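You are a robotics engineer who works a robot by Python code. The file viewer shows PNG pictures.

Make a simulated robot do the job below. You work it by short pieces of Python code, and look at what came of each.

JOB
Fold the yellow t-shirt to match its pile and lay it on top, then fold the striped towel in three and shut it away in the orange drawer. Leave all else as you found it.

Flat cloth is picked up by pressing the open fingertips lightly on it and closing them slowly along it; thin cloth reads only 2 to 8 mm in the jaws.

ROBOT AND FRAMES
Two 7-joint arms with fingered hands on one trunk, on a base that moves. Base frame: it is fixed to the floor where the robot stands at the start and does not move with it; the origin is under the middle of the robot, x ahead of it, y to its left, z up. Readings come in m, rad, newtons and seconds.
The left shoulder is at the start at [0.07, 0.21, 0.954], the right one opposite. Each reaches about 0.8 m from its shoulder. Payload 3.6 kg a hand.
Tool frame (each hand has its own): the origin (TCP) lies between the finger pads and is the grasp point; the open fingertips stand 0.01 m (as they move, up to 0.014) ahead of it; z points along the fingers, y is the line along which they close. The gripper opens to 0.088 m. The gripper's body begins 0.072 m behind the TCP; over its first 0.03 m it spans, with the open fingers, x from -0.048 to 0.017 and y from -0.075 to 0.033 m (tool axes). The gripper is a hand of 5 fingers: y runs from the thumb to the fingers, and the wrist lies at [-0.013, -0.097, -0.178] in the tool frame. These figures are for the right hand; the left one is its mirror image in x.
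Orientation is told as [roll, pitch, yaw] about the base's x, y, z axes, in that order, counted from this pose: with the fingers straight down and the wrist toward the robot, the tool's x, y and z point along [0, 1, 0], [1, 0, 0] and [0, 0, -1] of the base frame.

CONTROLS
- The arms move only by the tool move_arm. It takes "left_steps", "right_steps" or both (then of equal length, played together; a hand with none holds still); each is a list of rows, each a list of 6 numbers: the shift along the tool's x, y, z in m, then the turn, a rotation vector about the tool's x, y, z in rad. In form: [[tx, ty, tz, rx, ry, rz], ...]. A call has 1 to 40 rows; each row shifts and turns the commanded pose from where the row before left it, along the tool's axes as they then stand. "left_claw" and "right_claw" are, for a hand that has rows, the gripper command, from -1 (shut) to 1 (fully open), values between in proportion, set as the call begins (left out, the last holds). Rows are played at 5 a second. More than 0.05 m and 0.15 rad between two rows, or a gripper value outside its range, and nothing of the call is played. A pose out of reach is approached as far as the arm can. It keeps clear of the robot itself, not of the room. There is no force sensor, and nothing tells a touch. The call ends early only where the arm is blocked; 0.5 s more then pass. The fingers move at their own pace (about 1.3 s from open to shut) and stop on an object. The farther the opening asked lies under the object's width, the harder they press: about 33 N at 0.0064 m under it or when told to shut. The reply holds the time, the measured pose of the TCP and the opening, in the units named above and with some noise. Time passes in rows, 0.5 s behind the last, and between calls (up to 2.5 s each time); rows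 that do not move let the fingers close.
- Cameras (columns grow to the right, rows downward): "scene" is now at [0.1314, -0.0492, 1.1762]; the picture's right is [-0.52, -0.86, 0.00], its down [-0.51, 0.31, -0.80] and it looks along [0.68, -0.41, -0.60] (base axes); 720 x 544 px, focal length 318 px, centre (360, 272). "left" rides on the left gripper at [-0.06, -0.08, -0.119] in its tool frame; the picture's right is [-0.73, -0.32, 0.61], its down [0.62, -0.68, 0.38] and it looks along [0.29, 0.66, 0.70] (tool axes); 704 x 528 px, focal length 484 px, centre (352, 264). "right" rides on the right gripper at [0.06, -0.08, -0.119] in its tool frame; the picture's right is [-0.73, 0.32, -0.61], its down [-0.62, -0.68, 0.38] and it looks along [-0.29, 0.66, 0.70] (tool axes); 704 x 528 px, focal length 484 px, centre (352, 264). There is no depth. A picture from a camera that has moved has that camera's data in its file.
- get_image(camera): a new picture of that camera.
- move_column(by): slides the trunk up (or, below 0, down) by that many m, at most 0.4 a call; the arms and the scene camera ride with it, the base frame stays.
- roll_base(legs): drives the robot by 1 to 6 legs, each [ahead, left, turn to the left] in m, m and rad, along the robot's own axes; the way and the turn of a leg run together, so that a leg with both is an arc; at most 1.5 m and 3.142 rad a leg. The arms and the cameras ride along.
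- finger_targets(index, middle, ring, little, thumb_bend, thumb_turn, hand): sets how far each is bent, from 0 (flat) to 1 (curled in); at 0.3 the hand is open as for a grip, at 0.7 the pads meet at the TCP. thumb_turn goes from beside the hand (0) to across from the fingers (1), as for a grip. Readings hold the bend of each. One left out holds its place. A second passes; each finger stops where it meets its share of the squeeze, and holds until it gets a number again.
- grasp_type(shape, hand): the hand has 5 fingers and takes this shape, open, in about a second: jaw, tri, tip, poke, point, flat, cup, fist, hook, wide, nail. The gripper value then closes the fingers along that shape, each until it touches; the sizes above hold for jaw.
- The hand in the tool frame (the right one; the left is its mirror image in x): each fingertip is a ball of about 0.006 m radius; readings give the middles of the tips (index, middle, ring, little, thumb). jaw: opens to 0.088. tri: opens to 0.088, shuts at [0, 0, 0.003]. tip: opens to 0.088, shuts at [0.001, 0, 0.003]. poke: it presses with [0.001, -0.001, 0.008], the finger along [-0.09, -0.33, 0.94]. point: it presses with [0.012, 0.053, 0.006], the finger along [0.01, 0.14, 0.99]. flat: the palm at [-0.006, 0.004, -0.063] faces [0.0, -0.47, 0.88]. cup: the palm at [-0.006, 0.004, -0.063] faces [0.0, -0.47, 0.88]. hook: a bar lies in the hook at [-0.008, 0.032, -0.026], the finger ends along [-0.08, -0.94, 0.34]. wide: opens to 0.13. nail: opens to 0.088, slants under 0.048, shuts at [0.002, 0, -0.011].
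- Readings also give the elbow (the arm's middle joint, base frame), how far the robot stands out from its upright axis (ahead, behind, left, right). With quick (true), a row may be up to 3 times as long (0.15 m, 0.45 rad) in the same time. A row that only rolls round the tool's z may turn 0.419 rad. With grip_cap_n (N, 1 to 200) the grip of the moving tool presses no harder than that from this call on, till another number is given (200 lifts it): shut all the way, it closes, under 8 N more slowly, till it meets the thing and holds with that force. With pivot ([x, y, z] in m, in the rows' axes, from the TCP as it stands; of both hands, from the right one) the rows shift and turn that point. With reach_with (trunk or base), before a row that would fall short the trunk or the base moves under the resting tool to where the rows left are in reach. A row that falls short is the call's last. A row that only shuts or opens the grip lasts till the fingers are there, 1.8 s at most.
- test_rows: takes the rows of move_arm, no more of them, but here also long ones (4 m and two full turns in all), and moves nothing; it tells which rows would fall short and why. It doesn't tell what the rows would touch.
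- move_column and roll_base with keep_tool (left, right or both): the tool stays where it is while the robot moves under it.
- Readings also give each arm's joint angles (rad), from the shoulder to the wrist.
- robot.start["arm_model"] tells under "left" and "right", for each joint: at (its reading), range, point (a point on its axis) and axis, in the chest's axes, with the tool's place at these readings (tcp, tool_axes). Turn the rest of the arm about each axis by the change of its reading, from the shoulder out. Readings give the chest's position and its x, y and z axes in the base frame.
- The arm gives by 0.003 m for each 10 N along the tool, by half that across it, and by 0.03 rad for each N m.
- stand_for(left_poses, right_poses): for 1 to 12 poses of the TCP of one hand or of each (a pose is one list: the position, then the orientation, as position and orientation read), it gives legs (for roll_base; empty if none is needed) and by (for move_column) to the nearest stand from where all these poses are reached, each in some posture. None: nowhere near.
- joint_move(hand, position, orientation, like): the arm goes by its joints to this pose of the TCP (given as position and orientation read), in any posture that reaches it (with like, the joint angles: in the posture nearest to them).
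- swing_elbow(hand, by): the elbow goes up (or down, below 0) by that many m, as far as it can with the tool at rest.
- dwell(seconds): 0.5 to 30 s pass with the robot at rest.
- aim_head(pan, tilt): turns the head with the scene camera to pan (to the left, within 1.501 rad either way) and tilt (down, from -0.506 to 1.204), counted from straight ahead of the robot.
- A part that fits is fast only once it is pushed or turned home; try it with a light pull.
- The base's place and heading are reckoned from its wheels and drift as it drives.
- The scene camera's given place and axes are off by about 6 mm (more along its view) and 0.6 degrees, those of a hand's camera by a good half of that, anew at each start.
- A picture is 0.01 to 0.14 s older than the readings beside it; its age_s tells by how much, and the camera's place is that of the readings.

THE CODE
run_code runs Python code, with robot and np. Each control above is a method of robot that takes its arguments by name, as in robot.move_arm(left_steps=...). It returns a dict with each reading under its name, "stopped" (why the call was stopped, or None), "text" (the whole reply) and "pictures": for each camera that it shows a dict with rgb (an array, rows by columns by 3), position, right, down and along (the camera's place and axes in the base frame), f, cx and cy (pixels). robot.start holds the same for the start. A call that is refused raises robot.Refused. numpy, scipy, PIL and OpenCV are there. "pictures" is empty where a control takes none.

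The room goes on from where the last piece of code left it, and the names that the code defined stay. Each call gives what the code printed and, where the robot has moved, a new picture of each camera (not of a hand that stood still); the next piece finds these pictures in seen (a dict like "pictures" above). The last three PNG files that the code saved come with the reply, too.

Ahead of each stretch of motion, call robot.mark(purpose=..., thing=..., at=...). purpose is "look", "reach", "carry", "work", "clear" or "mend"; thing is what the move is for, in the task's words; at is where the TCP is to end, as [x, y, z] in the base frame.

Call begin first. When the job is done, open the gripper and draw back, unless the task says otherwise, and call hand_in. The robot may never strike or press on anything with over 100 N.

Request:
begin()

```text
The code runs in /workdir/runs/start0.
t: 0.0
left_position: [0.5497, -0.0045, 0.8741]
left_orientation: [0.002, 0.001, 0.0]
left_gripper_width: 0.0878
left_shape: jaw
left_bend: [0.3, 0.3, 0.3, 0.3, 0.3, 0.97]
left_fingertips: [[-0.0049, 0.0488, 0.002], [0.0087, 0.0502, 0.0028], [0.0225, 0.0502, 0.0006], [0.0358, 0.0473, -0.0156], [0.0002, -0.0504, 0.0019]]
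left_joint angles: [1.904, 0.34, -1.665, 1.684, 1.25, -1.412, 1.384]
left_elbow: [0.353, 0.2854, 1.0479]
right_position: [0.4304, -0.3638, 0.8944]
right_orientation: [0.003, 0.001, 0.001]
right_gripper_width: 0.0876
right_shape: jaw
right_bend: [0.3, 0.3, 0.3, 0.3, 0.3, 0.97]
right_fingertips: [[0.005, 0.0486, 0.0024], [-0.0087, 0.0499, 0.003], [-0.0231, 0.0496, 0.0003], [-0.036, 0.0482, -0.0163], [0.0002, -0.05, 0.0008]]
right_joint angles: [0.82, 1.555, -0.382, 2.173, -1.703, 1.407, -2.524]
right_elbow: [0.1002, -0.5168, 0.9647]
trunk travel left (down, up): [-0.49, 0.45]
robot x, y, heading: [0.0008, -0.0018, -0.002]
stands out: [0.614, 0.267, 0.344, 0.584]
chest position: [0.0019, -0.002, 0.9536]
chest axes: [[1.0, 0.0, -0.0024], [0.0, 1.0, 0.0014], [0.0024, -0.0014, 1.0]]
head pan, tilt: [-0.545, 0.641]
at 0 s; pictures: scene, right, left
```

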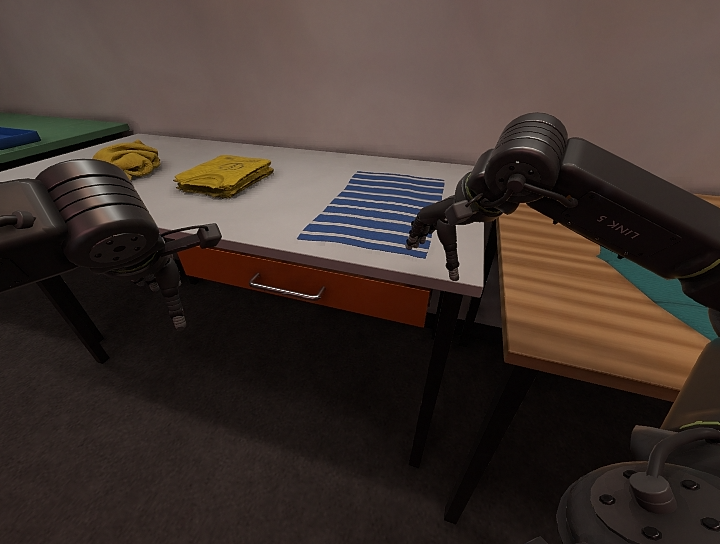

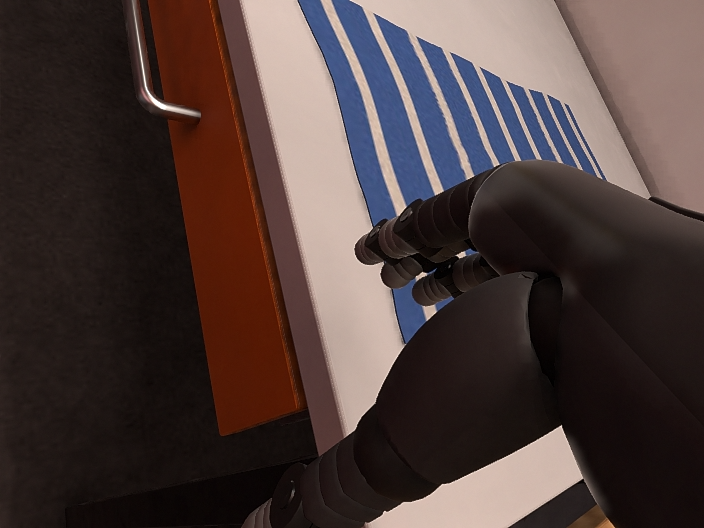

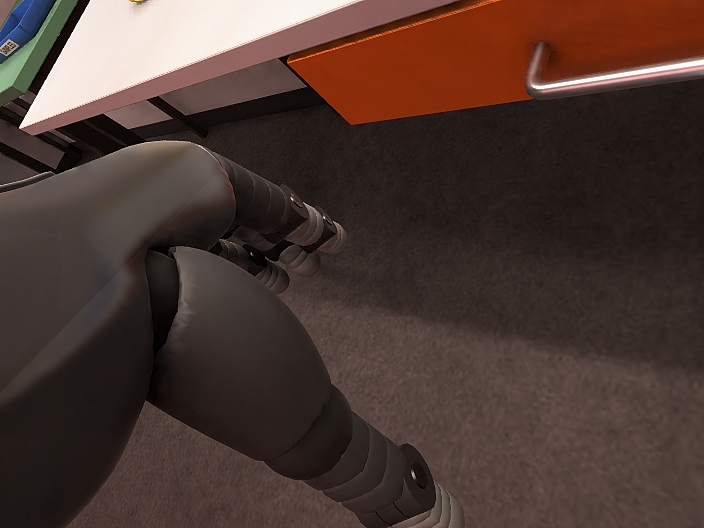

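```python
import json
s=robot.start
for k,v in s.items():
    if k not in('pictures','text'): print(k,v)
for c,p in s['pictures'].items():
    print(c,{k:v for k,v in p.items() if k!='rgb'})
print([m for m in dir(robot) if not m.startswith('_')])
from PIL import Image
im=Image.fromarray(s['pictures']['scene']['rgb']).crop((0,90,520,350)).resize((1560,780),Image.LANCZOS); im.save('a.png')
```

```text
stopped None
t 0.0
left_position [0.5497, -0.0045, 0.8741]
left_orientation [0.002, 0.001, 0.0]
left_gripper_width 0.0878
left_shape jaw
left_bend [0.3, 0.3, 0.3, 0.3, 0.3, 0.97]
left_fingertips [[-0.0049, 0.0488, 0.002], [0.0087, 0.0502, 0.0028], [0.0225, 0.0502, 0.0006], [0.0358, 0.0473, -0.0156], [0.0002, -0.0504, 0.0019]]
left_joint angles [1.904, 0.34, -1.665, 1.684, 1.25, -1.412, 1.384]
left_elbow [0.353, 0.2854, 1.0479]
right_position [0.4304, -0.3638, 0.8944]
right_orientation [0.003, 0.001, 0.001]
right_gripper_width 0.0876
right_shape jaw
right_bend [0.3, 0.3, 0.3, 0.3, 0.3, 0.97]
right_fingertips [[0.005, 0.0486, 0.0024], [-0.0087, 0.0499, 0.003], [-0.0231, 0.0496, 0.0003], [-0.036, 0.0482, -0.0163], [0.0002, -0.05, 0.0008]]
right_joint angles [0.82, 1.555, -0.382, 2.173, -1.703, 1.407, -2.524]
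right_elbow [0.1002, -0.5168, 0.9647]
trunk travel left (down, up) [-0.49, 0.45]
robot x, y, heading [0.0008, -0.0018, -0.002]
stands out [0.614, 0.267, 0.344, 0.584]
chest position [0.0019, -0.002, 0.9536]
chest axes [[1.0, 0.0, -0.0024], [0.0, 1.0, 0.0014], [0.0024, -0.0014, 1.0]]
head pan, tilt [-0.545, 0.641]
arm_model {'left': {'at': [1.90398, 0.34121, -1.66504, 1.68512, 1.25035, -1.41197, 1.38387], 'range': [[-1.15192, 2.96706], [-0.40143, 2.56563], [-2.56563, 2.56563], [0.03491, 2.51327], [-2.86234, 2.86234], [-1.41372, 1.41372], [-3.00197, 3.00197]], 'point': [[0.0677, 0.1437, 0.0001], [0.0677, 0.2116, 0.0], [0.1496, 0.2424, 0.0286], [0.3507, 0.287, 0.0958], [0.4001, 0.2032, 0.1036], [0.448, 0.0111, 0.1009], [0.4812, 0.011, 0.0571]], 'axis': [[0.0, -1.0, 0.0014], [-0.3294, 0.0013, 0.9442], [-0.8898, -0.335, -0.31], [0.2982, 0.0874, -0.9505], [-0.2418, 0.9702, 0.0133], [-0.7825, -0.1868, -0.594], [-0.6049, 0.0014, 0.7963]], 'slides': [False, False, False, False, False, False, False], 'tcp': [0.5455, -0.0019, -0.0765], 'tool_axes': [[0.0, 1.0, -0.0018], [1.0, 0.0, 0.0038], [0.0038, -0.0018, -1.0]]}, 'right': {'at': [0.82083, 1.55544, -0.38223, 2.17363, -1.70309, 1.40726, -2.52392], 'range': [[-1.15192, 2.96706], [-0.40143, 2.56563], [-2.56563, 2.56563], [0.03491, 2.51327], [-2.86234, 2.86234], [-1.41372, 1.41372], [-3.00197, 3.00197]], 'point': [[0.0677, -0.1411, 0.0005], [0.0677, -0.209, 0.0006], [0.0687, -0.301, -0.0002], [0.0975, -0.5156, 0.0102], [0.1815, -0.4861, 0.0503], [0.3277, -0.3728, 0.121], [0.361, -0.3729, 0.0772]], 'axis': [[0.0, -1.0, 0.0014], [-0.6799, -0.001, -0.7333], [0.0113, -0.9999, -0.0091], [-0.4267, -0.0131, 0.9043], [0.7385, 0.5721, 0.3568], [-0.4611, 0.8146, -0.3517], [0.6055, -0.0008, -0.7958]], 'slides': [False, False, False, False, False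, False, False], 'tcp': [0.4254, -0.3604, -0.0564], 'tool_axes': [[-0.0003, 1.0, -0.0013], [1.0, 0.0003, 0.0047], [0.0047, -0.0013, -1.0]]}}
scene {'position': array([ 0.1314, -0.0492,  1.1762]), 'right': array([-5.181e-01, -8.553e-01,  1.000e-04]), 'down': array([-0.5128,  0.3105, -0.8004]), 'along': array([ 0.6846, -0.4147, -0.5995]), 'f': 318.4, 'cx': 360.0, 'cy': 272.0, 'age_s': 0.035}
right {'position': array([ 0.3496, -0.3038,  1.0135]), 'right': array([ 0.3225, -0.7272,  0.6059]), 'down': array([-0.6817, -0.6226, -0.3845]), 'along': array([ 0.6568, -0.289 , -0.6965]), 'f': 484.0, 'cx': 352.0, 'cy': 264.0, 'age_s': 0.036}
left {'position': array([ 0.4704, -0.0646,  0.9937]), 'right': array([-0.3249, -0.7244, -0.6081]), 'down': array([-0.6807,  0.6255, -0.3814]), 'along': array([ 0.6566,  0.2899, -0.6963]), 'f': 484.0, 'cx': 352.0, 'cy': 264.0, 'age_s': 0.056}
['Refused', 'start']
at 0 s; pictures: a.png
```

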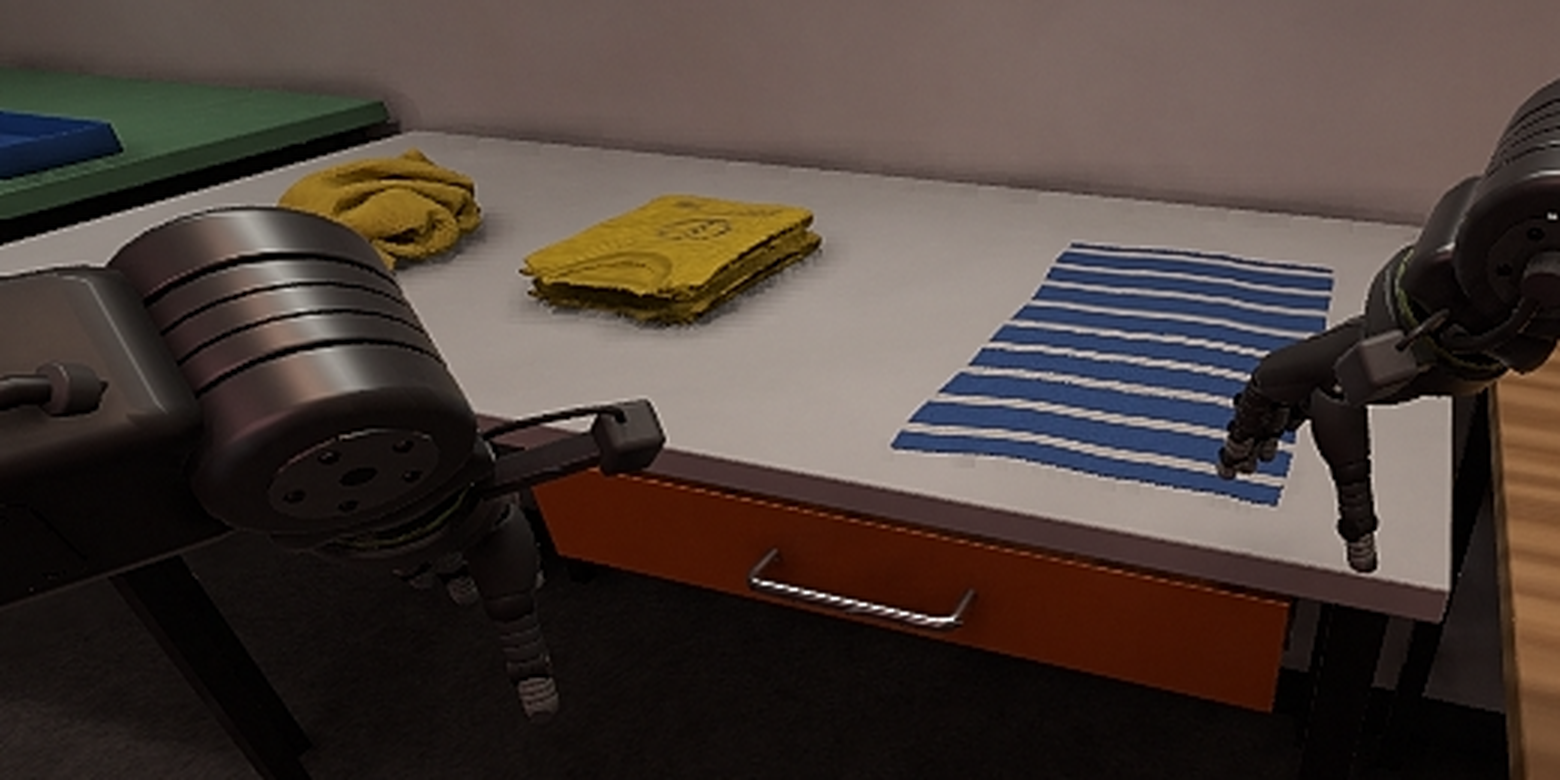

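```python
from PIL import Image, ImageDraw
import cv2
from scipy.spatial.transform import Rotation as Rot
np.set_printoptions(precision=4,suppress=True,linewidth=150)
def ray(p,u,v):
    d=np.array(p['along'])+np.array(p['right'])*(u-p['cx'])/p['f']+np.array(p['down'])*(v-p['cy'])/p['f']
    return np.array(p['position']),d/np.linalg.norm(d)
def onz(p,u,v,z):
    o,d=ray(p,u,v); return o+d*(z-o[2])/d[2]
def proj(p,X):
    X=np.array(X,float)-p['position']; z=X@np.array(p['along'])
    return np.stack([p['cx']+p['f']*(X@np.array(p['right']))/z,p['cy']+p['f']*(X@np.array(p['down']))/z],-1)
def tri(*obs):
    A=np.zeros((3,3));b=np.zeros(3)
    for p,u,v in obs:
        o,d=ray(p,u,v);M=np.eye(3)-np.outer(d,d);A+=M;b+=M@o
    X=np.linalg.solve(A,b)
    return X,[np.round(proj(p,X)-[u,v],1) for p,u,v in obs]
def zoom(p,box,name,k=None,gamma=1.0,grid=True):
    x0,y0,x1,y1=box
    if k is None:k=min(1400/(x1-x0),1000/(y1-y0))
    a=p['rgb'] if isinstance(p,dict) else p
    a=(255*(a/255.)**gamma).astype(np.uint8)
    im=Image.fromarray(a).crop(box).resize((int((x1-x0)*k),int((y1-y0)*k)),Image.BICUBIC)
    if grid:
        d=ImageDraw.Draw(im);st=10 if (x1-x0)<150 else (20 if (x1-x0)<350 else 50)
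        for x in range((x0//st+1)*st,x1,st):
            X=(x-x0+.5)*k;d.line([X,0,X,8],fill=(0,255,255));d.text((X+2,8),str(x),fill=(0,255,255))
        for y in range((y0//st+1)*st,y1,st):
            Y=(y-y0+.5)*k;d.line([0,Y,8,Y],fill=(0,255,255));d.text((10,Y-5),str(y),fill=(0,255,255))
    im.save(name)
P0=s['pictures']
print(tri((P0['scene'],297,239),(P0['right'],298,0)))
print('handle left mount',tri((P0['scene'],258,274),(P0['left'],542,47)))
print('handle right mount',tri((P0['scene'],323.5,287.5),(P0['right'],197,117)))
print('drawer br',tri((P0['scene'],424,327),(P0['right'],220,435)))
print('drawer tr',tri((P0['scene'],430,291),(P0['right'],304,408)))
print('drawer bl',tri((P0['scene'],186,275),(P0['left'],352,124)))
print('towel far left',tri((P0['scene'],357,171),(P0['right'],568,104)))
zoom(P0['scene'],(160,200,500,350),'a.png',gamma=.7)
```

```text
(array([ 0.7443, -0.2519,  0.7962]), [array([0.2, 1.2]), array([ 2.5, -2.5])])
handle left mount (array([ 0.7373, -0.1506,  0.7465]), [array([ 0.7, -1.2]), array([-1. ,  5.1])])
handle right mount (array([ 0.6228, -0.256 ,  0.7378]), [array([0.3, 0.6]), array([ 1.1, -1.9])])
drawer br (array([ 0.459 , -0.4059,  0.6834]), [array([0.5, 0.2]), array([-0.2, -1.7])])
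drawer tr (array([ 0.4675, -0.4145,  0.7722]), [array([0.6, 0.2]), array([-0.3, -2.1])])
drawer bl (array([0.988 , 0.0009, 0.6372]), [array([-0.4, -0.2]), array([0.9, 0.2])])
towel far left (array([ 0.9927, -0.5596,  0.8265]), [array([-0.1,  0.1]), array([ 0.4, -0.1])])
at 0 s; pictures: a.png
```

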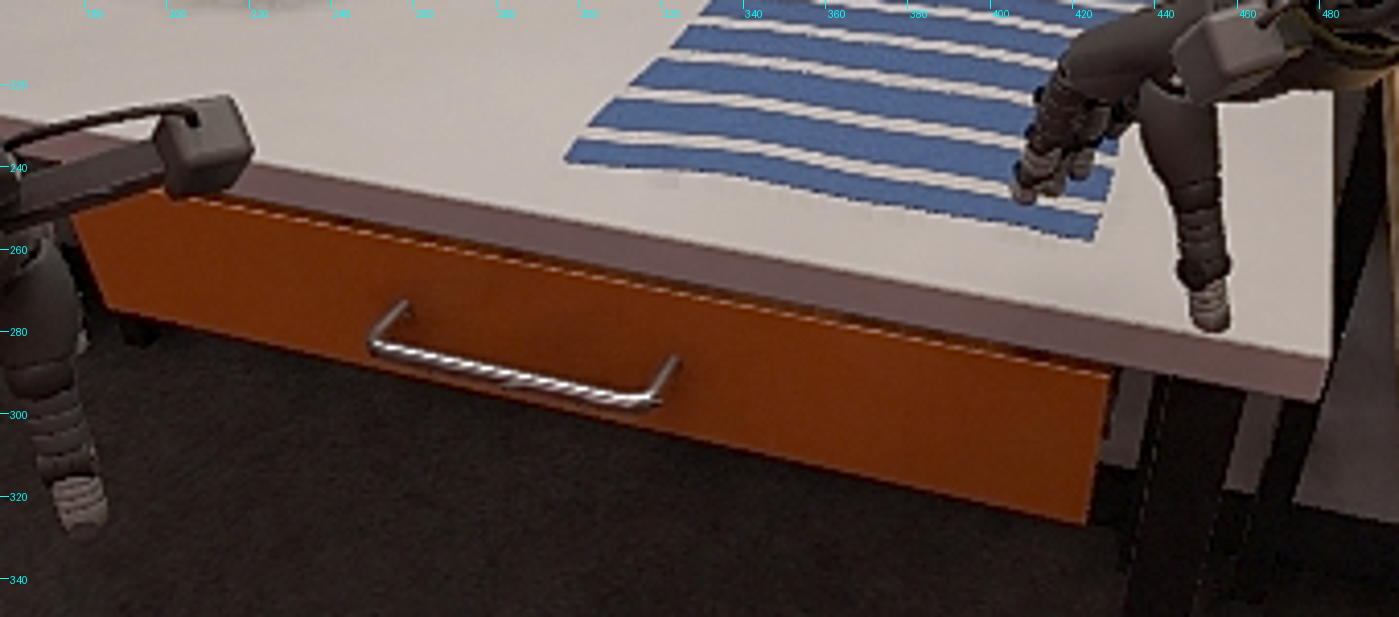

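```python
S=P0['scene']
for z in(0.80,0.81):
  print(z)
  for n,(u,v) in dict(tabFR=(483,286),tabF1=(170,230),tabF2=(330,258.5),tabBL=(134,133),tabB=(470,164),tabL=(0,171),towNL=(297,239),towNR=(426,258),towFR=(444,180),towFL=(357,171),pNL=(178,189),pNR=(229,198),pFR=(274,172),shirt=(128,170)).items():
    print(n,onz(S,u,v,z))
L=P0['left']
print('left cam table FL',onz(L,20,126,.80), onz(L,400,0,.80))
R=P0['right']
print(onz(R,240,0,.80),onz(R,341,440,.80))
```

```text
0.8
tabFR [ 0.4052 -0.4828  0.8   ]
tabF1 [ 0.9397 -0.0075  0.8   ]
tabF2 [ 0.6337 -0.2802  0.8   ]
tabBL [2.0507 0.0363 0.8   ]
tabB [ 0.9109 -0.9846  0.8   ]
tabL [1.6908 0.4447 0.8   ]
towNL [ 0.7433 -0.2514  0.8   ]
towNR [ 0.5312 -0.453   0.8   ]
towFR [ 0.8426 -0.7951  0.8   ]
towFL [ 1.059  -0.5991  0.8   ]
pNL [ 1.2039 -0.0557  0.8   ]
pNR [ 1.0566 -0.172   0.8   ]
pFR [ 1.1964 -0.3531  0.8   ]
shirt [1.4759 0.0703 0.8   ]
0.81
tabFR [ 0.3979 -0.4713  0.81  ]
tabF1 [ 0.9183 -0.0086  0.81  ]
tabF2 [ 0.6204 -0.2741  0.81  ]
tabBL [1.9997 0.034  0.81  ]
tabB [ 0.8902 -0.9598  0.81  ]
tabL [1.6494 0.4315 0.81  ]
towNL [ 0.7271 -0.246   0.81  ]
towNR [ 0.5206 -0.4422  0.81  ]
towFR [ 0.8237 -0.7753  0.81  ]
towFL [ 1.0343 -0.5844  0.81  ]
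pNL [ 1.1754 -0.0555  0.81  ]
pNR [ 1.032  -0.1687  0.81  ]
pFR [ 1.1681 -0.345   0.81  ]
shirt [1.4401 0.0672 0.81  ]
left cam table FL [1.6905 0.6269 0.8   ] [ 0.822  -0.1081  0.8   ]
[ 0.6745 -0.2293  0.8   ] [ 0.4505 -0.4291  0.8   ]
at 0 s; pictures: none, as the robot has not moved
```

```python
robot.mark(purpose="look",thing="yellow t-shirt and the way to it",at=[0.55,0.0,1.17])
r=robot.move_column(by=0.30)
r=robot.aim_head(pan=0.15,tilt=0.62)
print(r['text'])
```

```text
t: 5.9
left_position: [0.5499, -0.0048, 1.1734]
left_orientation: [0.002, 0.001, 0.0]
left_gripper_width: 0.0878
left_shape: jaw
left_bend: [0.3, 0.3, 0.3, 0.3, 0.3, 0.97]
left_fingertips: [[-0.0049, 0.0488, 0.002], [0.0087, 0.0502, 0.0028], [0.0225, 0.0502, 0.0006], [0.0358, 0.0473, -0.0156], [0.0002, -0.0504, 0.0019]]
left_joint angles: [1.909, 0.34, -1.669, 1.682, 1.257, -1.41, 1.382]
left_elbow: [0.3512, 0.2864, 1.348]
right_position: [0.4292, -0.3632, 1.1942]
right_orientation: [0.003, 0.002, 0.001]
right_gripper_width: 0.0876
right_shape: jaw
right_bend: [0.3, 0.3, 0.3, 0.3, 0.3, 0.97]
right_fingertips: [[0.005, 0.0486, 0.0024], [-0.0087, 0.0499, 0.003], [-0.0231, 0.0496, 0.0003], [-0.036, 0.0482, -0.0163], [0.0002, -0.05, 0.0008]]
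right_joint angles: [0.967, 1.559, -0.525, 2.173, -1.696, 1.408, -2.524]
right_elbow: [0.099, -0.5153, 1.2647]
trunk travel left (down, up): [-0.788, 0.152]
robot x, y, heading: [0.0008, -0.0018, -0.002]
stands out: [0.614, 0.267, 0.343, 0.584]
chest position: [0.0047, -0.001, 1.2525]
chest axes: [[1.0, 0.0, -0.0025], [0.0, 1.0, 0.0014], [0.0025, -0.0014, 1.0]]
head pan, tilt: [0.148, 0.62]
at 6 s; pictures: scene, right, left
```

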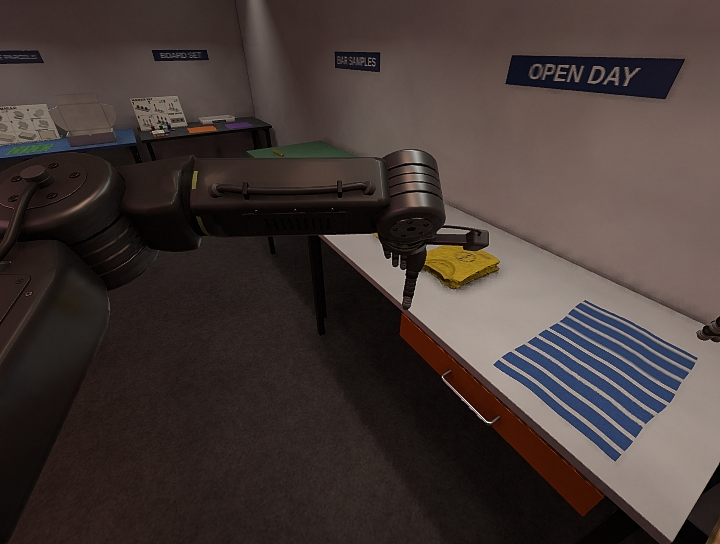

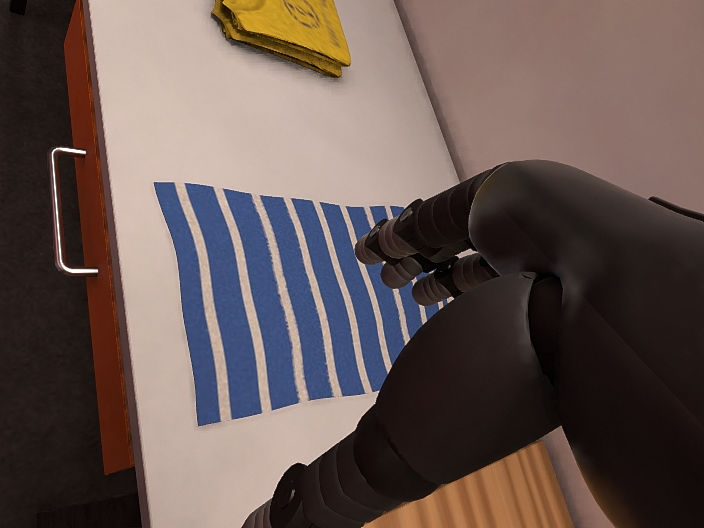

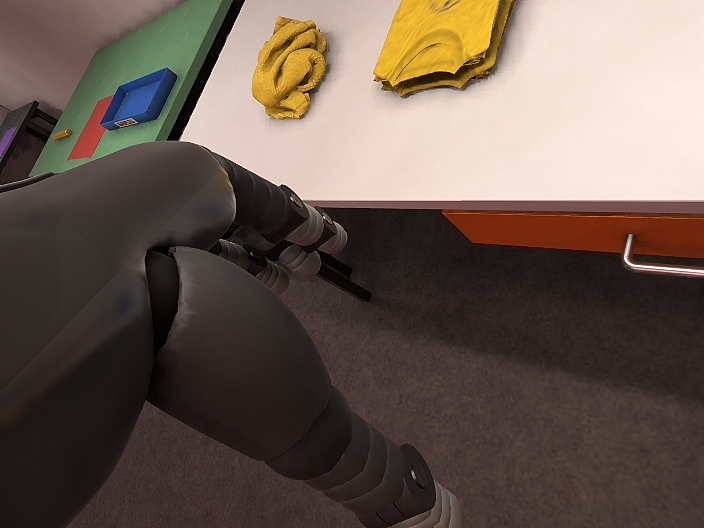

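```python
P1=dict(seen)
S1=P1['scene'];R1=P1['right'];L1=P1['left']
print('towNL',tri((S,297,239),(S1,494.5,364),(R1,154,182)))
print('towNR',tri((S,426,258),(S1,616,461),(R1,198,426)))
print('towFL',tri((S,357,171),(S1,585,300),(R,568,104)))
print('towFR',tri((S,444,180),(S1,697,359)))
print('hL',tri((S,258,274),(S1,451,370),(R1,84,153),(L1,632,236),(L,542,47)))
print('hR',tri((S,323.5,287.5),(S1,499,417),(R1,97,272),(R,197,117)))
print('tabFR',tri((S,483,286),(S1,676,543)))
zoom(L1,(220,0,560,150),'a.png',gamma=.9)
zoom(R1,(180,0,400,100),'b.png',gamma=.9)
zoom(S1,(400,220,520,310),'c.png',gamma=.9)
```

```text
towNL (array([ 0.703 , -0.2409,  0.8253]), [array([ 1.2, -0.6]), array([-1.4, -0.6]), array([-0.4,  1. ])])
towNR (array([ 0.5055, -0.4319,  0.8215]), [array([1.7, 0.4]), array([-1.8, -2.4]), array([-1.1,  0.8])])
towFL (array([ 0.9931, -0.5622,  0.8271]), [array([ 0.6, -0.2]), array([-1.9,  0. ]), array([2. , 0.9])])
towFR (array([ 0.7959, -0.7518,  0.8242]), [array([ 1.4, -0.2]), array([-2.3, -0.8])])
hL (array([ 0.7338, -0.1506,  0.7479]), [array([ 1.1, -0.9]), array([-0.9, -1.4]), array([ 3. , -1.9]), array([3.6, 3.8]), array([1.3, 5.7])])
hR (array([ 0.6141, -0.2561,  0.7438]), [array([2. , 0.7]), array([-0.6, -1.6]), array([-0.6, -0.6]), array([-1.9, -0.9])])
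tabFR (array([ 0.3841, -0.4604,  0.8241]), [array([3.7, 0.1]), array([-5. , -3.8])])
at 6 s; pictures: a.png, b.png, c.png
```

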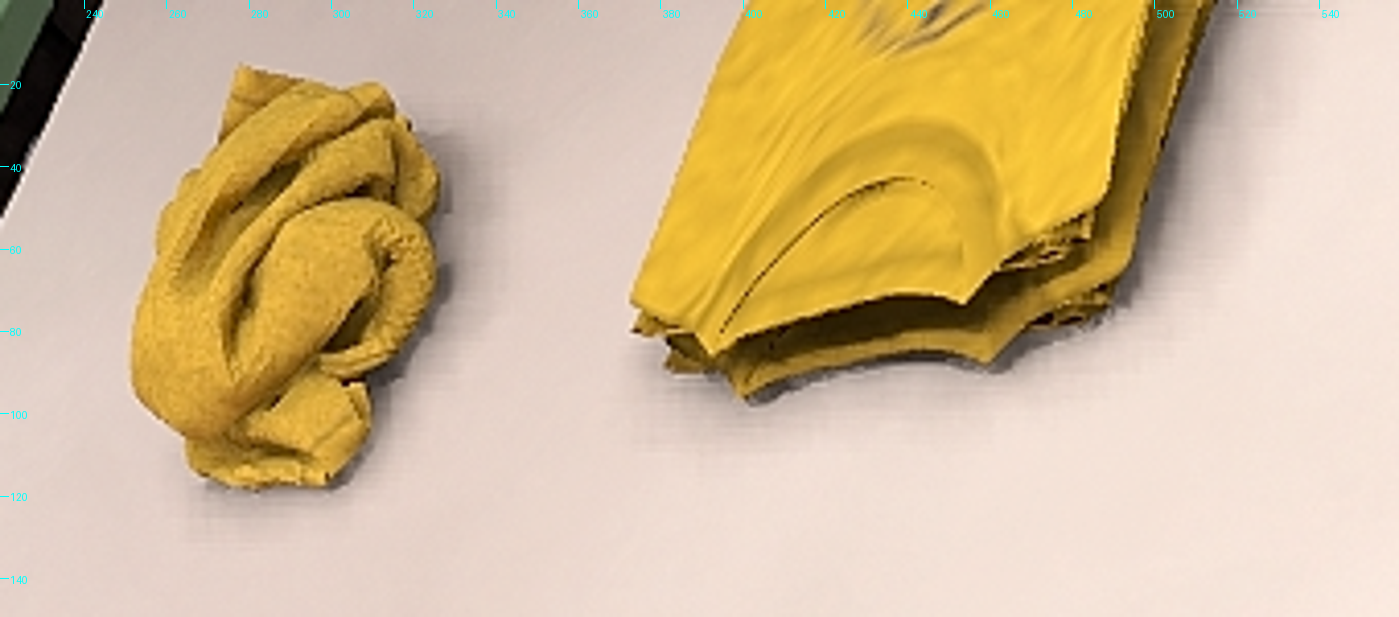

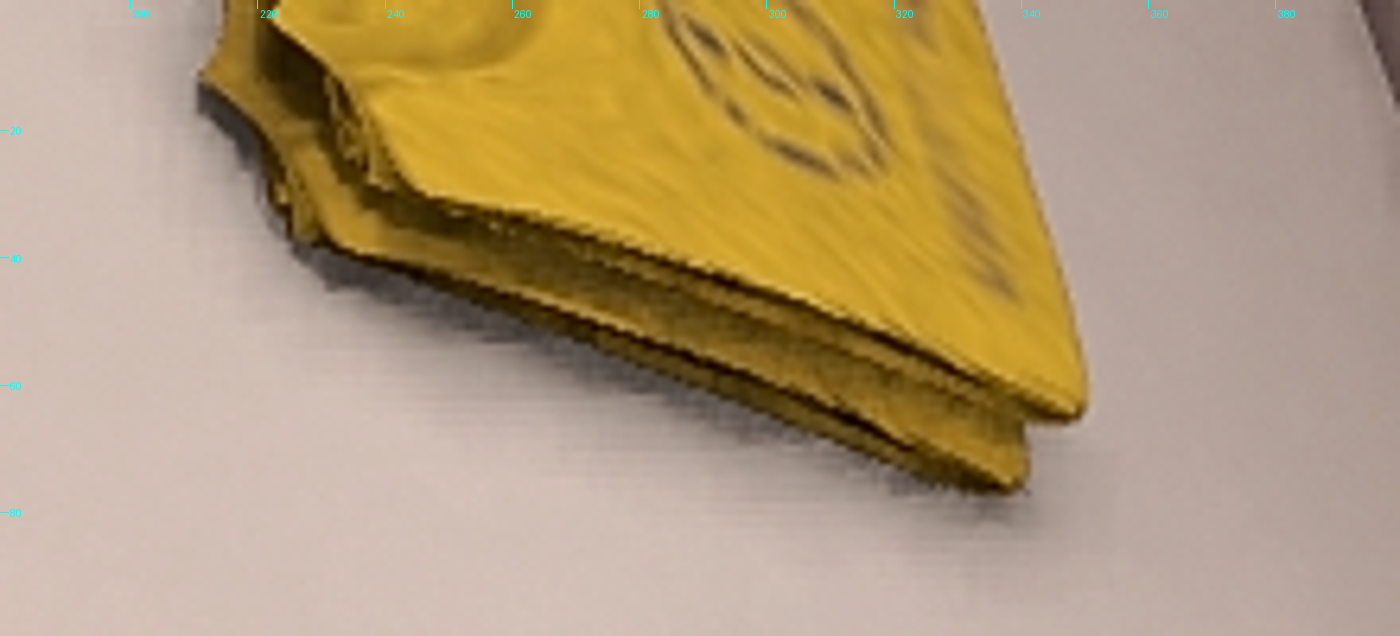

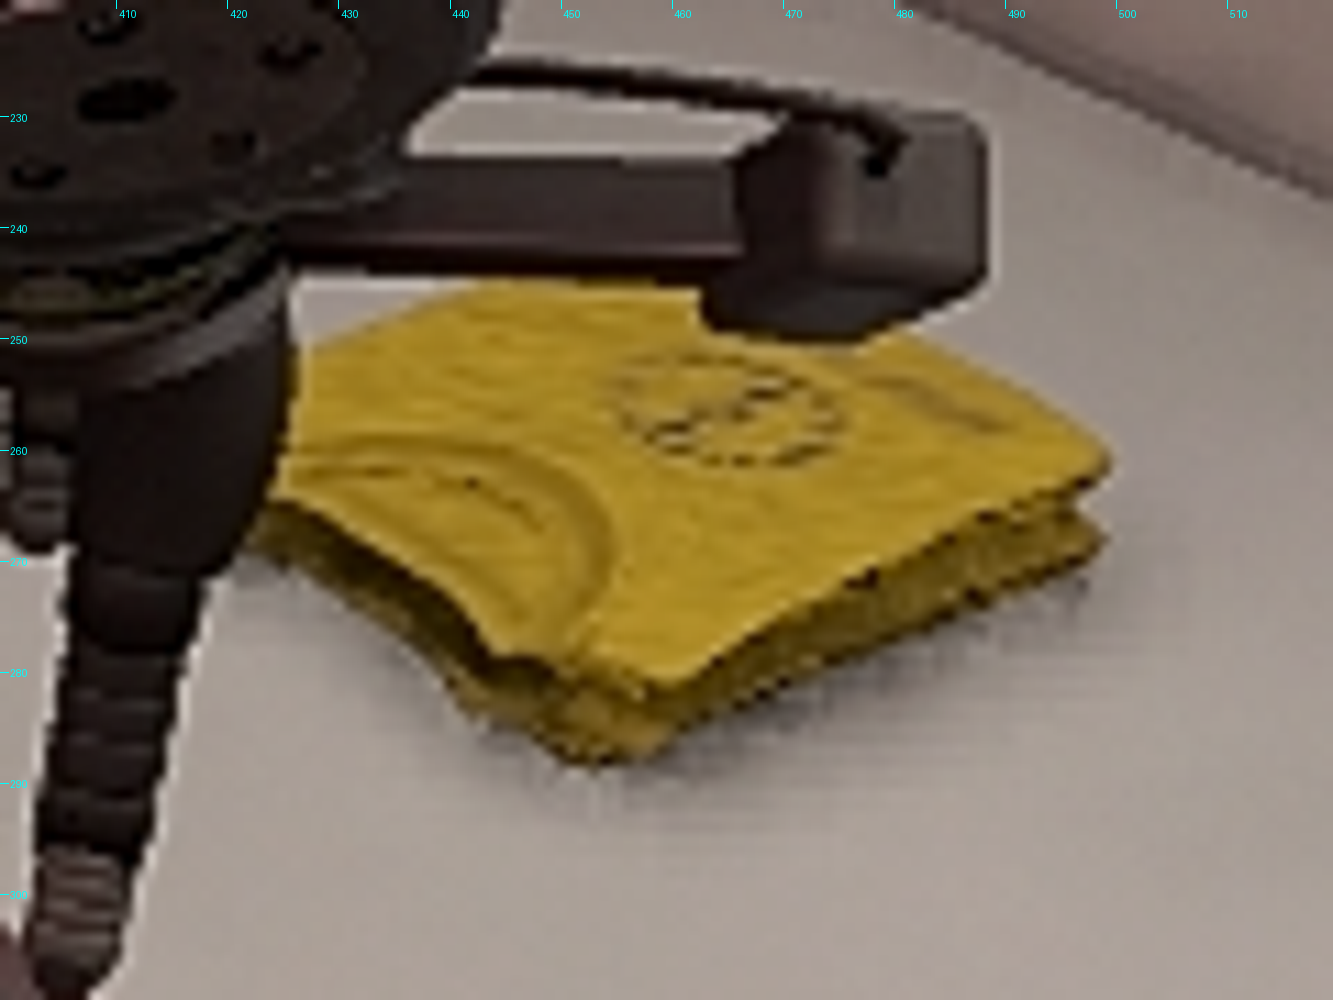

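```python
ZT=0.822
pts=[onz(S,483,286,ZT),onz(S,170,230,ZT),onz(S,330,258.5,ZT),onz(L1,400,201,ZT),onz(L1,700,200,ZT),onz(R1,91,0,ZT),onz(R1,150,520,ZT),onz(S1,322,235,ZT),onz(S1,600,474,ZT)]
pts=np.array(pts);print(pts)
c=pts.mean(0);U=np.linalg.svd(pts[:,:2]-c[:2])[2][0];U=U*np.sign(U[0]);Wd=np.array([U[1],-U[0]])
print(np.degrees(np.arctan2(U[1],U[0])),(pts[:,:2]-c[:2])@Wd)
O=c[:2]+U*((pts[0,:2]-c[:2])@U)
def tf(X): X=np.array(X);return np.array([(X[:2]-O)@U,(X[:2]-O)@Wd])
for n,X in dict(tabBL=onz(S,134,133,ZT),tabB=onz(S,470,164,ZT),tabL=onz(S,0,171,ZT),tabL2=onz(L1,182,140,ZT),
  shirtN=onz(L1,288,118,ZT),shirtF=onz(L1,278,16,ZT+.02),shirtL=onz(L1,251,85,ZT+.03),shirtR=onz(L1,326,50,ZT+.02),
  pNL=onz(L1,373,73,ZT+.04),pNR=onz(R1,246,30,ZT+.04),pFR=onz(R1,350,64,ZT+.04),pNR_s=onz(S1,461,281,ZT+.04),pFR_s=onz(S1,499,262,ZT+.04),
  towNL=[.703,-.2409],towNR=[.5055,-.4319],towFL=[.993,-.562],towFR=[.796,-.752],hL=[.7338,-.1506],hR=[.614,-.256],me=[0,0]).items(): print(n,tf(X))
print(tri((S1,461,281),(R1,246,30),(L1,488,48)),tri((S1,499,262),(R1,350,64)))
```

```text
[[ 0.3892 -0.4574  0.822 ]
 [ 0.8925 -0.01    0.822 ]
 [ 0.6043 -0.2667  0.822 ]
 [ 0.9452  0.0286  0.822 ]
 [ 0.6933 -0.1997  0.822 ]
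 [ 0.8649 -0.0365  0.822 ]
 [ 0.418  -0.4383  0.822 ]
 [ 1.2884  0.3452  0.822 ]
 [ 0.472  -0.3921  0.822 ]]
41.84290570729972 [-0.0045 -0.0021 -0.0031  0.0043  0.0064 -0.0008  0.0004 -0.0026  0.002 ]
tabBL [1.4802 0.6649]
tabB [0.0395 0.6651]
tabL [1.4843 0.1524]
tabL2 [1.4972 0.1748]
shirtN [1.081  0.1841]
shirtF [1.2507 0.4654]
shirtL [1.2158 0.2635]
shirtR [1.017  0.3115]
pNL [0.8409 0.2064]
pNR [0.6306 0.1928]
pFR [0.6387 0.3933]
pNR_s [0.6289 0.1944]
pFR_s [0.6317 0.3869]
towNL [0.3782 0.0435]
towNR [0.1037 0.0541]
towFL [0.3801 0.4762]
towFR [0.1066 0.4863]
hL [ 0.4614 -0.0032]
hR [ 0.3018 -0.0046]
me [ 0.0152 -0.6049]
(array([ 0.9985, -0.1836,  0.8606]), [array([-1.1, -1.2]), array([ 2. , -1.3]), array([5.3, 2.6])]) (array([ 1.1195, -0.3271,  0.8656]), [array([ 0.2, -0.7]), array([-1.1,  0.9])])
at 6 s; pictures: none, as the robot has not moved
```

```python
HEAD=np.arctan2(Wd[1],Wd[0])
def leg_to(st,xy,h):
    x,y,th=st; d=np.array(xy)-[x,y]; c,s_=np.cos(th),np.sin(th)
    d=np.array([c*d[0]+s_*d[1],-s_*d[0]+c*d[1]]); a=(h-th+np.pi)%(2*np.pi)-np.pi
    if abs(a)>1e-4:
        V=np.array([[np.sin(a),-(1-np.cos(a))],[1-np.cos(a),np.sin(a)]])/a; d=np.linalg.solve(V,d)
    return [float(d[0]),float(d[1]),float(a)]
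tgt=O+1.14*U-0.31*Wd
lg=leg_to(r['robot x, y, heading'],tgt,HEAD);print(tgt,HEAD,lg)
robot.mark(purpose="reach",thing="yellow t-shirt",at=[float(v) for v in (*(O+1.14*U+0.24*Wd),1.17)])
r=robot.roll_base(legs=[lg])
print(r['text'])
r=robot.aim_head(pan=0.0,tilt=0.95)
```

```text
[1.0347 0.5306] -0.8404998536009897 [0.7474834815587701, 0.9358210874111778, -0.8384998536009896]
t: 12.4
left_position: [1.3972, 0.1191, 1.175]
left_orientation: [0.003, 0.001, -0.856]
left_gripper_width: 0.0878
left_shape: jaw
left_bend: [0.3, 0.3, 0.3, 0.3, 0.3, 0.97]
left_fingertips: [[-0.0049, 0.0488, 0.002], [0.0087, 0.0502, 0.0028], [0.0225, 0.0502, 0.0006], [0.0358, 0.0473, -0.0156], [0.0002, -0.0504, 0.0019]]
left_joint angles: [1.909, 0.342, -1.667, 1.684, 1.257, -1.412, 1.382]
left_elbow: [1.4863, 0.4607, 1.3481]
right_position: [1.0471, -0.0241, 1.1945]
right_orientation: [0.002, 0.002, -0.858]
right_gripper_width: 0.0876
right_shape: jaw
right_bend: [0.3, 0.3, 0.3, 0.3, 0.3, 0.97]
right_fingertips: [[0.005, 0.0486, 0.0024], [-0.0087, 0.0499, 0.003], [-0.0231, 0.0496, 0.0003], [-0.036, 0.0482, -0.0163], [0.0002, -0.05, 0.0008]]
right_joint angles: [0.967, 1.559, -0.524, 2.173, -1.696, 1.408, -2.524]
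right_elbow: [0.7123, 0.1251, 1.2627]
trunk travel left (down, up): [-0.788, 0.152]
robot x, y, heading: [1.0389, 0.5397, -0.858]
stands out: [0.614, 0.267, 0.344, 0.583]
chest position: [1.0406, 0.5359, 1.2529]
chest axes: [[0.6544, -0.7561, -0.0027], [0.7561, 0.6544, 0.0009], [0.0011, -0.0026, 1.0]]
head pan, tilt: [0.148, 0.62]
cut short: leg 1
at 14 s; pictures: scene, right, left
```

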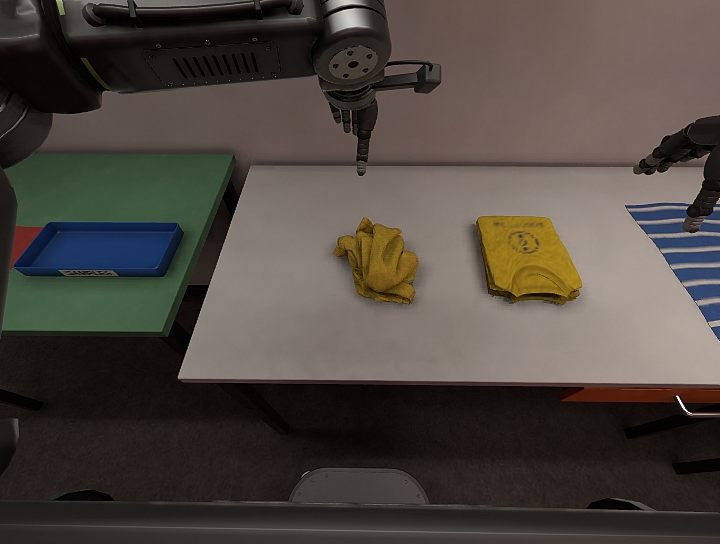

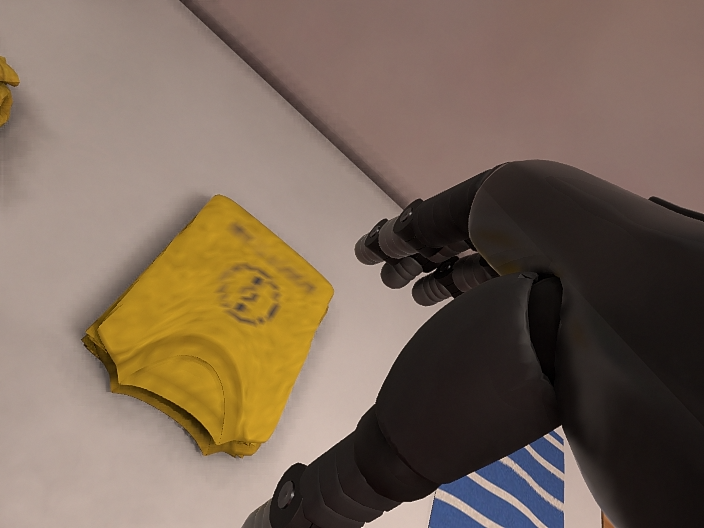

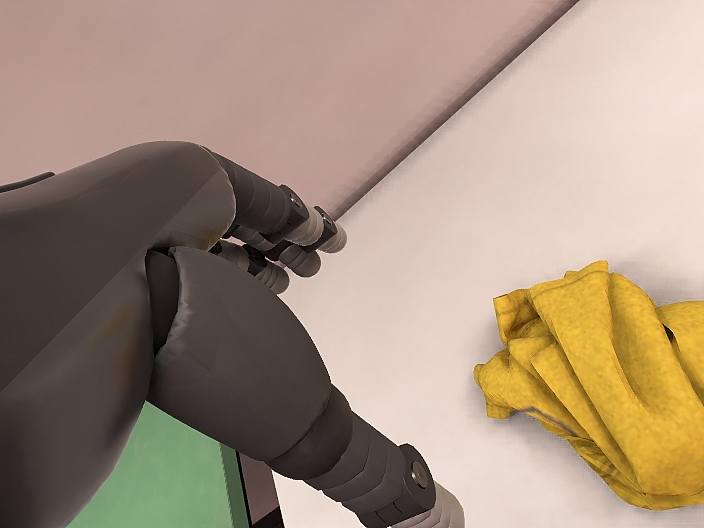

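```python
P2=dict(seen);S2=P2['scene'];R2=P2['right'];L2=P2['left']
print(r['text'])
a=onz(S2,178,378,ZT);b=onz(S2,700,385,ZT);print(a,b,onz(S2,250,165,ZT),onz(S2,630,167,ZT))
Ud=(a-b)[:2];Ud/=np.linalg.norm(Ud);HEAD=np.arctan2(-Ud[0],Ud[1]);print(HEAD)
zoom(S2,(310,195,440,320),'a.png',gamma=.7)
zoom(L2,(450,240,704,528),'b.png',gamma=1)
zoom(R2,(60,180,360,480),'c.png',gamma=.8)
```

```text
t: 13.7
left_position: [1.3945, 0.1206, 1.1751]
left_orientation: [0.003, 0.001, -0.856]
left_gripper_width: 0.0878
left_shape: jaw
left_bend: [0.3, 0.3, 0.3, 0.3, 0.3, 0.97]
left_fingertips: [[-0.0049, 0.0488, 0.002], [0.0087, 0.0502, 0.0028], [0.0225, 0.0502, 0.0006], [0.0358, 0.0473, -0.0156], [0.0002, -0.0504, 0.0019]]
left_joint angles: [1.911, 0.34, -1.667, 1.684, 1.257, -1.412, 1.382]
left_elbow: [1.4863, 0.4607, 1.3481]
right_position: [1.0457, -0.0241, 1.1945]
right_orientation: [0.002, 0.002, -0.858]
right_gripper_width: 0.0876
right_shape: jaw
right_bend: [0.3, 0.3, 0.3, 0.3, 0.3, 0.97]
right_fingertips: [[0.005, 0.0486, 0.0024], [-0.0087, 0.0499, 0.003], [-0.0231, 0.0496, 0.0003], [-0.036, 0.0482, -0.0163], [0.0002, -0.05, 0.0008]]
right_joint angles: [0.967, 1.559, -0.525, 2.173, -1.696, 1.408, -2.524]
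right_elbow: [0.7123, 0.1251, 1.2627]
trunk travel left (down, up): [-0.788, 0.152]
robot x, y, heading: [1.0389, 0.5397, -0.858]
stands out: [0.614, 0.267, 0.343, 0.584]
chest position: [1.0401, 0.5358, 1.2529]
chest axes: [[0.6544, -0.7562, -0.0025], [0.7562, 0.6544, 0.0013], [0.0006, -0.0027, 1.0]]
head pan, tilt: [0.002, 0.949]
[1.5175 0.5286 0.822 ] [ 0.7457 -0.1235  0.822 ] [1.9531 0.0175 0.822 ] [ 1.039 -0.76   0.822]
-0.8693096407844219
at 14 s; pictures: a.png, b.png, c.png
```

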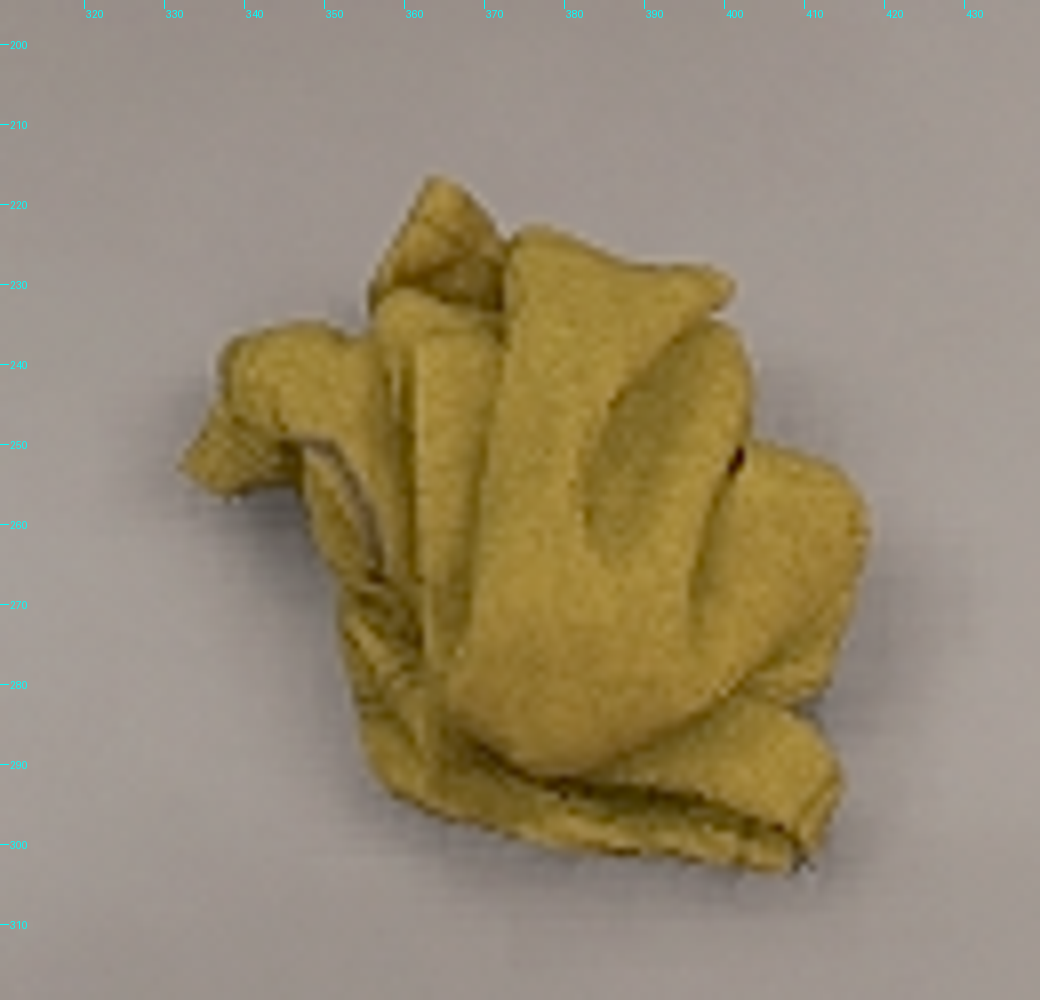

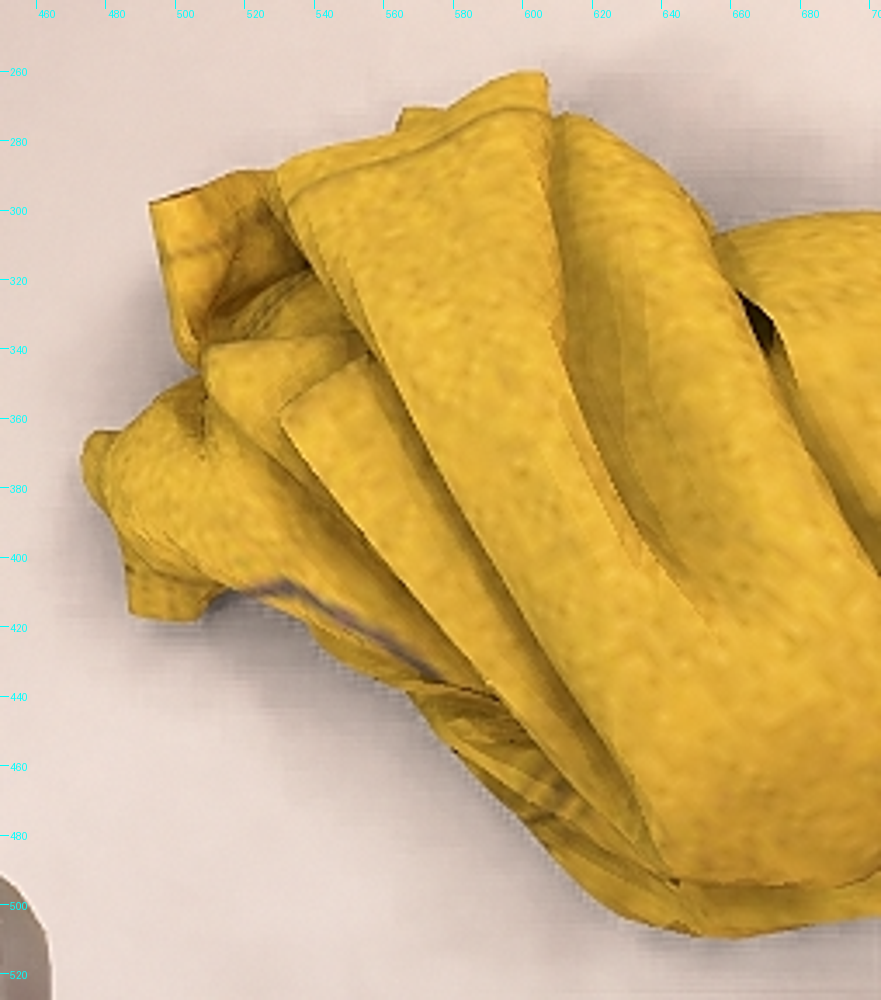

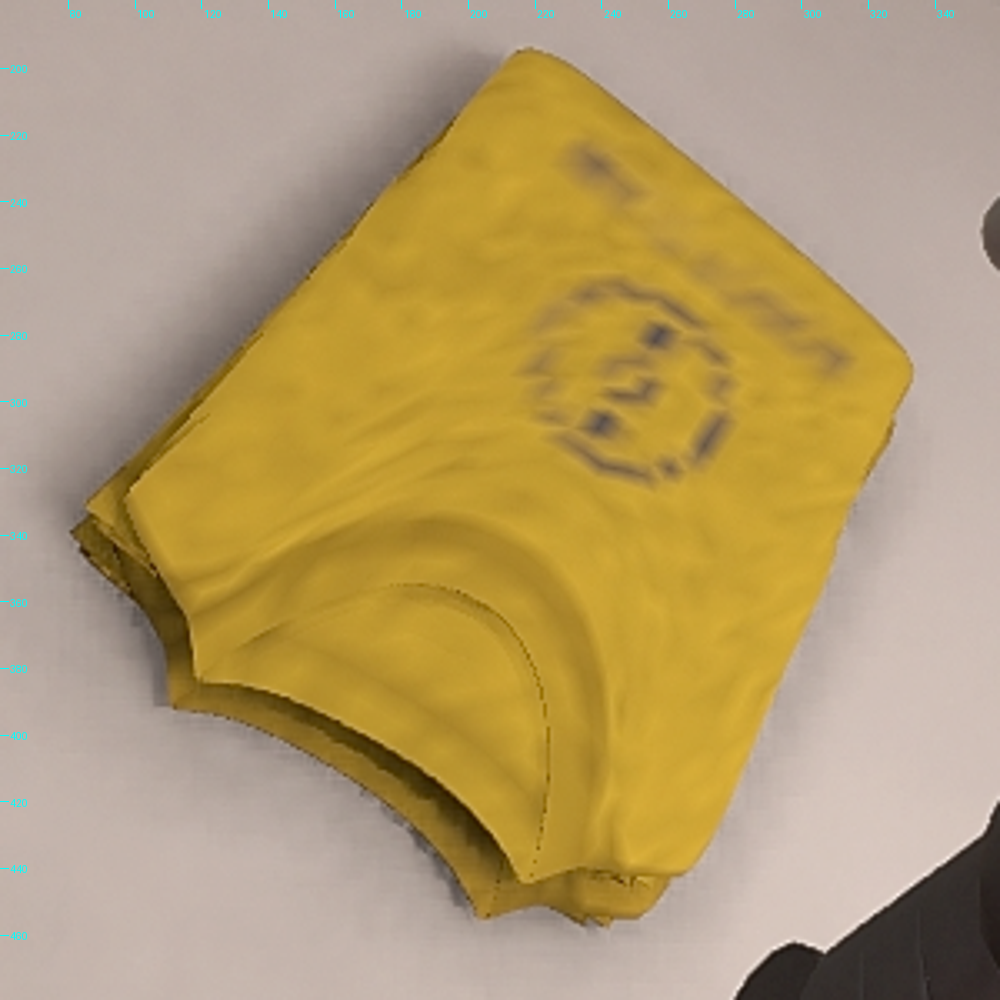

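```python
R0=np.array([[0,1,0],[1,0,0],[0,0,-1.]]).T
class Fr: pass
F=Fr()
def setframe(head,org):
    F.h=head;F.R=Rot.from_euler('z',head).as_matrix();F.o=np.array([org[0],org[1],0.])
Xd=np.array([np.cos(HEAD),np.sin(HEAD)]);me=np.array(r['robot x, y, heading'][:2])
setframe(HEAD,me+Xd*((a[:2]-me)@Xd))
def T(X): return (np.array(X,float)-F.o)@F.R     # base -> table frame
def B(X): return np.array(X,float)@F.R.T+F.o     # table frame -> base
def px(p,u,v,z=None): return T(onz(p,u,v,ZT if z is None else z))
def tri_t(*o):
    X,e=tri(*o);return T(X),e
def avg(cam,n=6):
    ps=[robot.get_image(camera=cam)['pictures'][cam] for _ in range(n)]
    p=dict(ps[-1]);p['rgb']=np.mean([q['rgb'].astype(float) for q in ps],0).round().astype(np.uint8)
    for k in('position','right','down','along'):p[k]=np.mean([q[k] for q in ps],0)
    return p
def topview(p,name,z=None,xr=(-.1,.7),yr=(-.6,.45),res=.001,gamma=.8,marks=()):
    z=ZT if z is None else z
    xs=np.arange(xr[1],xr[0],-res);ys=np.arange(yr[1],yr[0],-res)
    YY,XX=np.meshgrid(ys,xs);Pw=B(np.stack([XX,YY,np.full_like(XX,z)],-1).reshape(-1,3))
    uv=proj(p,Pw).reshape(*XX.shape,2).astype(np.float32)
    im=cv2.remap(p['rgb'],uv[...,0],uv[...,1],cv2.INTER_CUBIC)
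    im=Image.fromarray((255*(im/255.)**gamma).astype(np.uint8));d=ImageDraw.Draw(im)
    for x in np.arange(np.ceil(xr[0]*20)/20,xr[1],.05):
        for y in np.arange(np.ceil(yr[0]*20)/20,yr[1],.05):
            u,v=(yr[1]-y)/res,(xr[1]-x)/res;d.ellipse([u-1,v-1,u+1,v+1],fill=(0,255,255))
        d.text((2,(xr[1]-x)/res-5),'%.2f'%x,fill=(0,255,255))
    for y in np.arange(np.ceil(yr[0]*20)/20,yr[1],.05): d.text(((yr[1]-y)/res-12,2),'%.2f'%y,fill=(0,255,255))
    for m in marks:
        u,v=(yr[1]-m[1])/res,(xr[1]-m[0])/res;d.ellipse([u-4,v-4,u+4,v+4],outline=(255,0,0))
    im.save(name)
print('me',T([*me,0]),'FL',T(a),'BL',px(S2,250,165))
print('flap right',tri_t((S2,401,230),(L2,607,260)))
print('flap left',tri_t((S2,375,223),(L2,529,287)))
print('far corner',tri_t((S2,364,216.5),(L2,493,298)))
print('hole',tri_t((S2,402,252),(L2,668,332)))
print('left corner',tri_t((S2,332,253),(L2,487,416)))
print('mid corner',tri_t((S2,361.5,238),(L2,531,362)))
zoom(S2,(460,200,600,320),'a.png',gamma=.7)
S2=avg('scene');zoom(S2,(320,205,430,315),'b.png',gamma=.7)
```

```text
me [-0.3173 -0.      0.    ] FL [0.     0.3584 0.822 ] BL [0.6715 0.3614 0.822 ]
flap right (array([ 0.3656, -0.0963,  0.856 ]), [array([0.3, 0. ]), array([-0.8,  0.4])])
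flap left (array([ 0.3872, -0.03  ,  0.8584]), [array([-0.2, -0.1]), array([ 0.4, -0.2])])
far corner (array([ 0.3856, -0.0006,  0.8833]), [array([-0.6, -0.3]), array([ 1.7, -0.4])])
hole (array([ 0.2821, -0.0914,  0.8712]), [array([ 0., -0.]), array([-0.2,  0. ])])
left corner (array([0.3199, 0.0794, 0.8191]), [array([-0.5, -0.3]), array([ 1.4, -0.2])])
mid corner (array([0.3167, 0.0044, 0.8803]), [array([-0.4, -0.2]), array([ 1.3, -0.3])])
at 14 s; pictures: a.png, b.png
```

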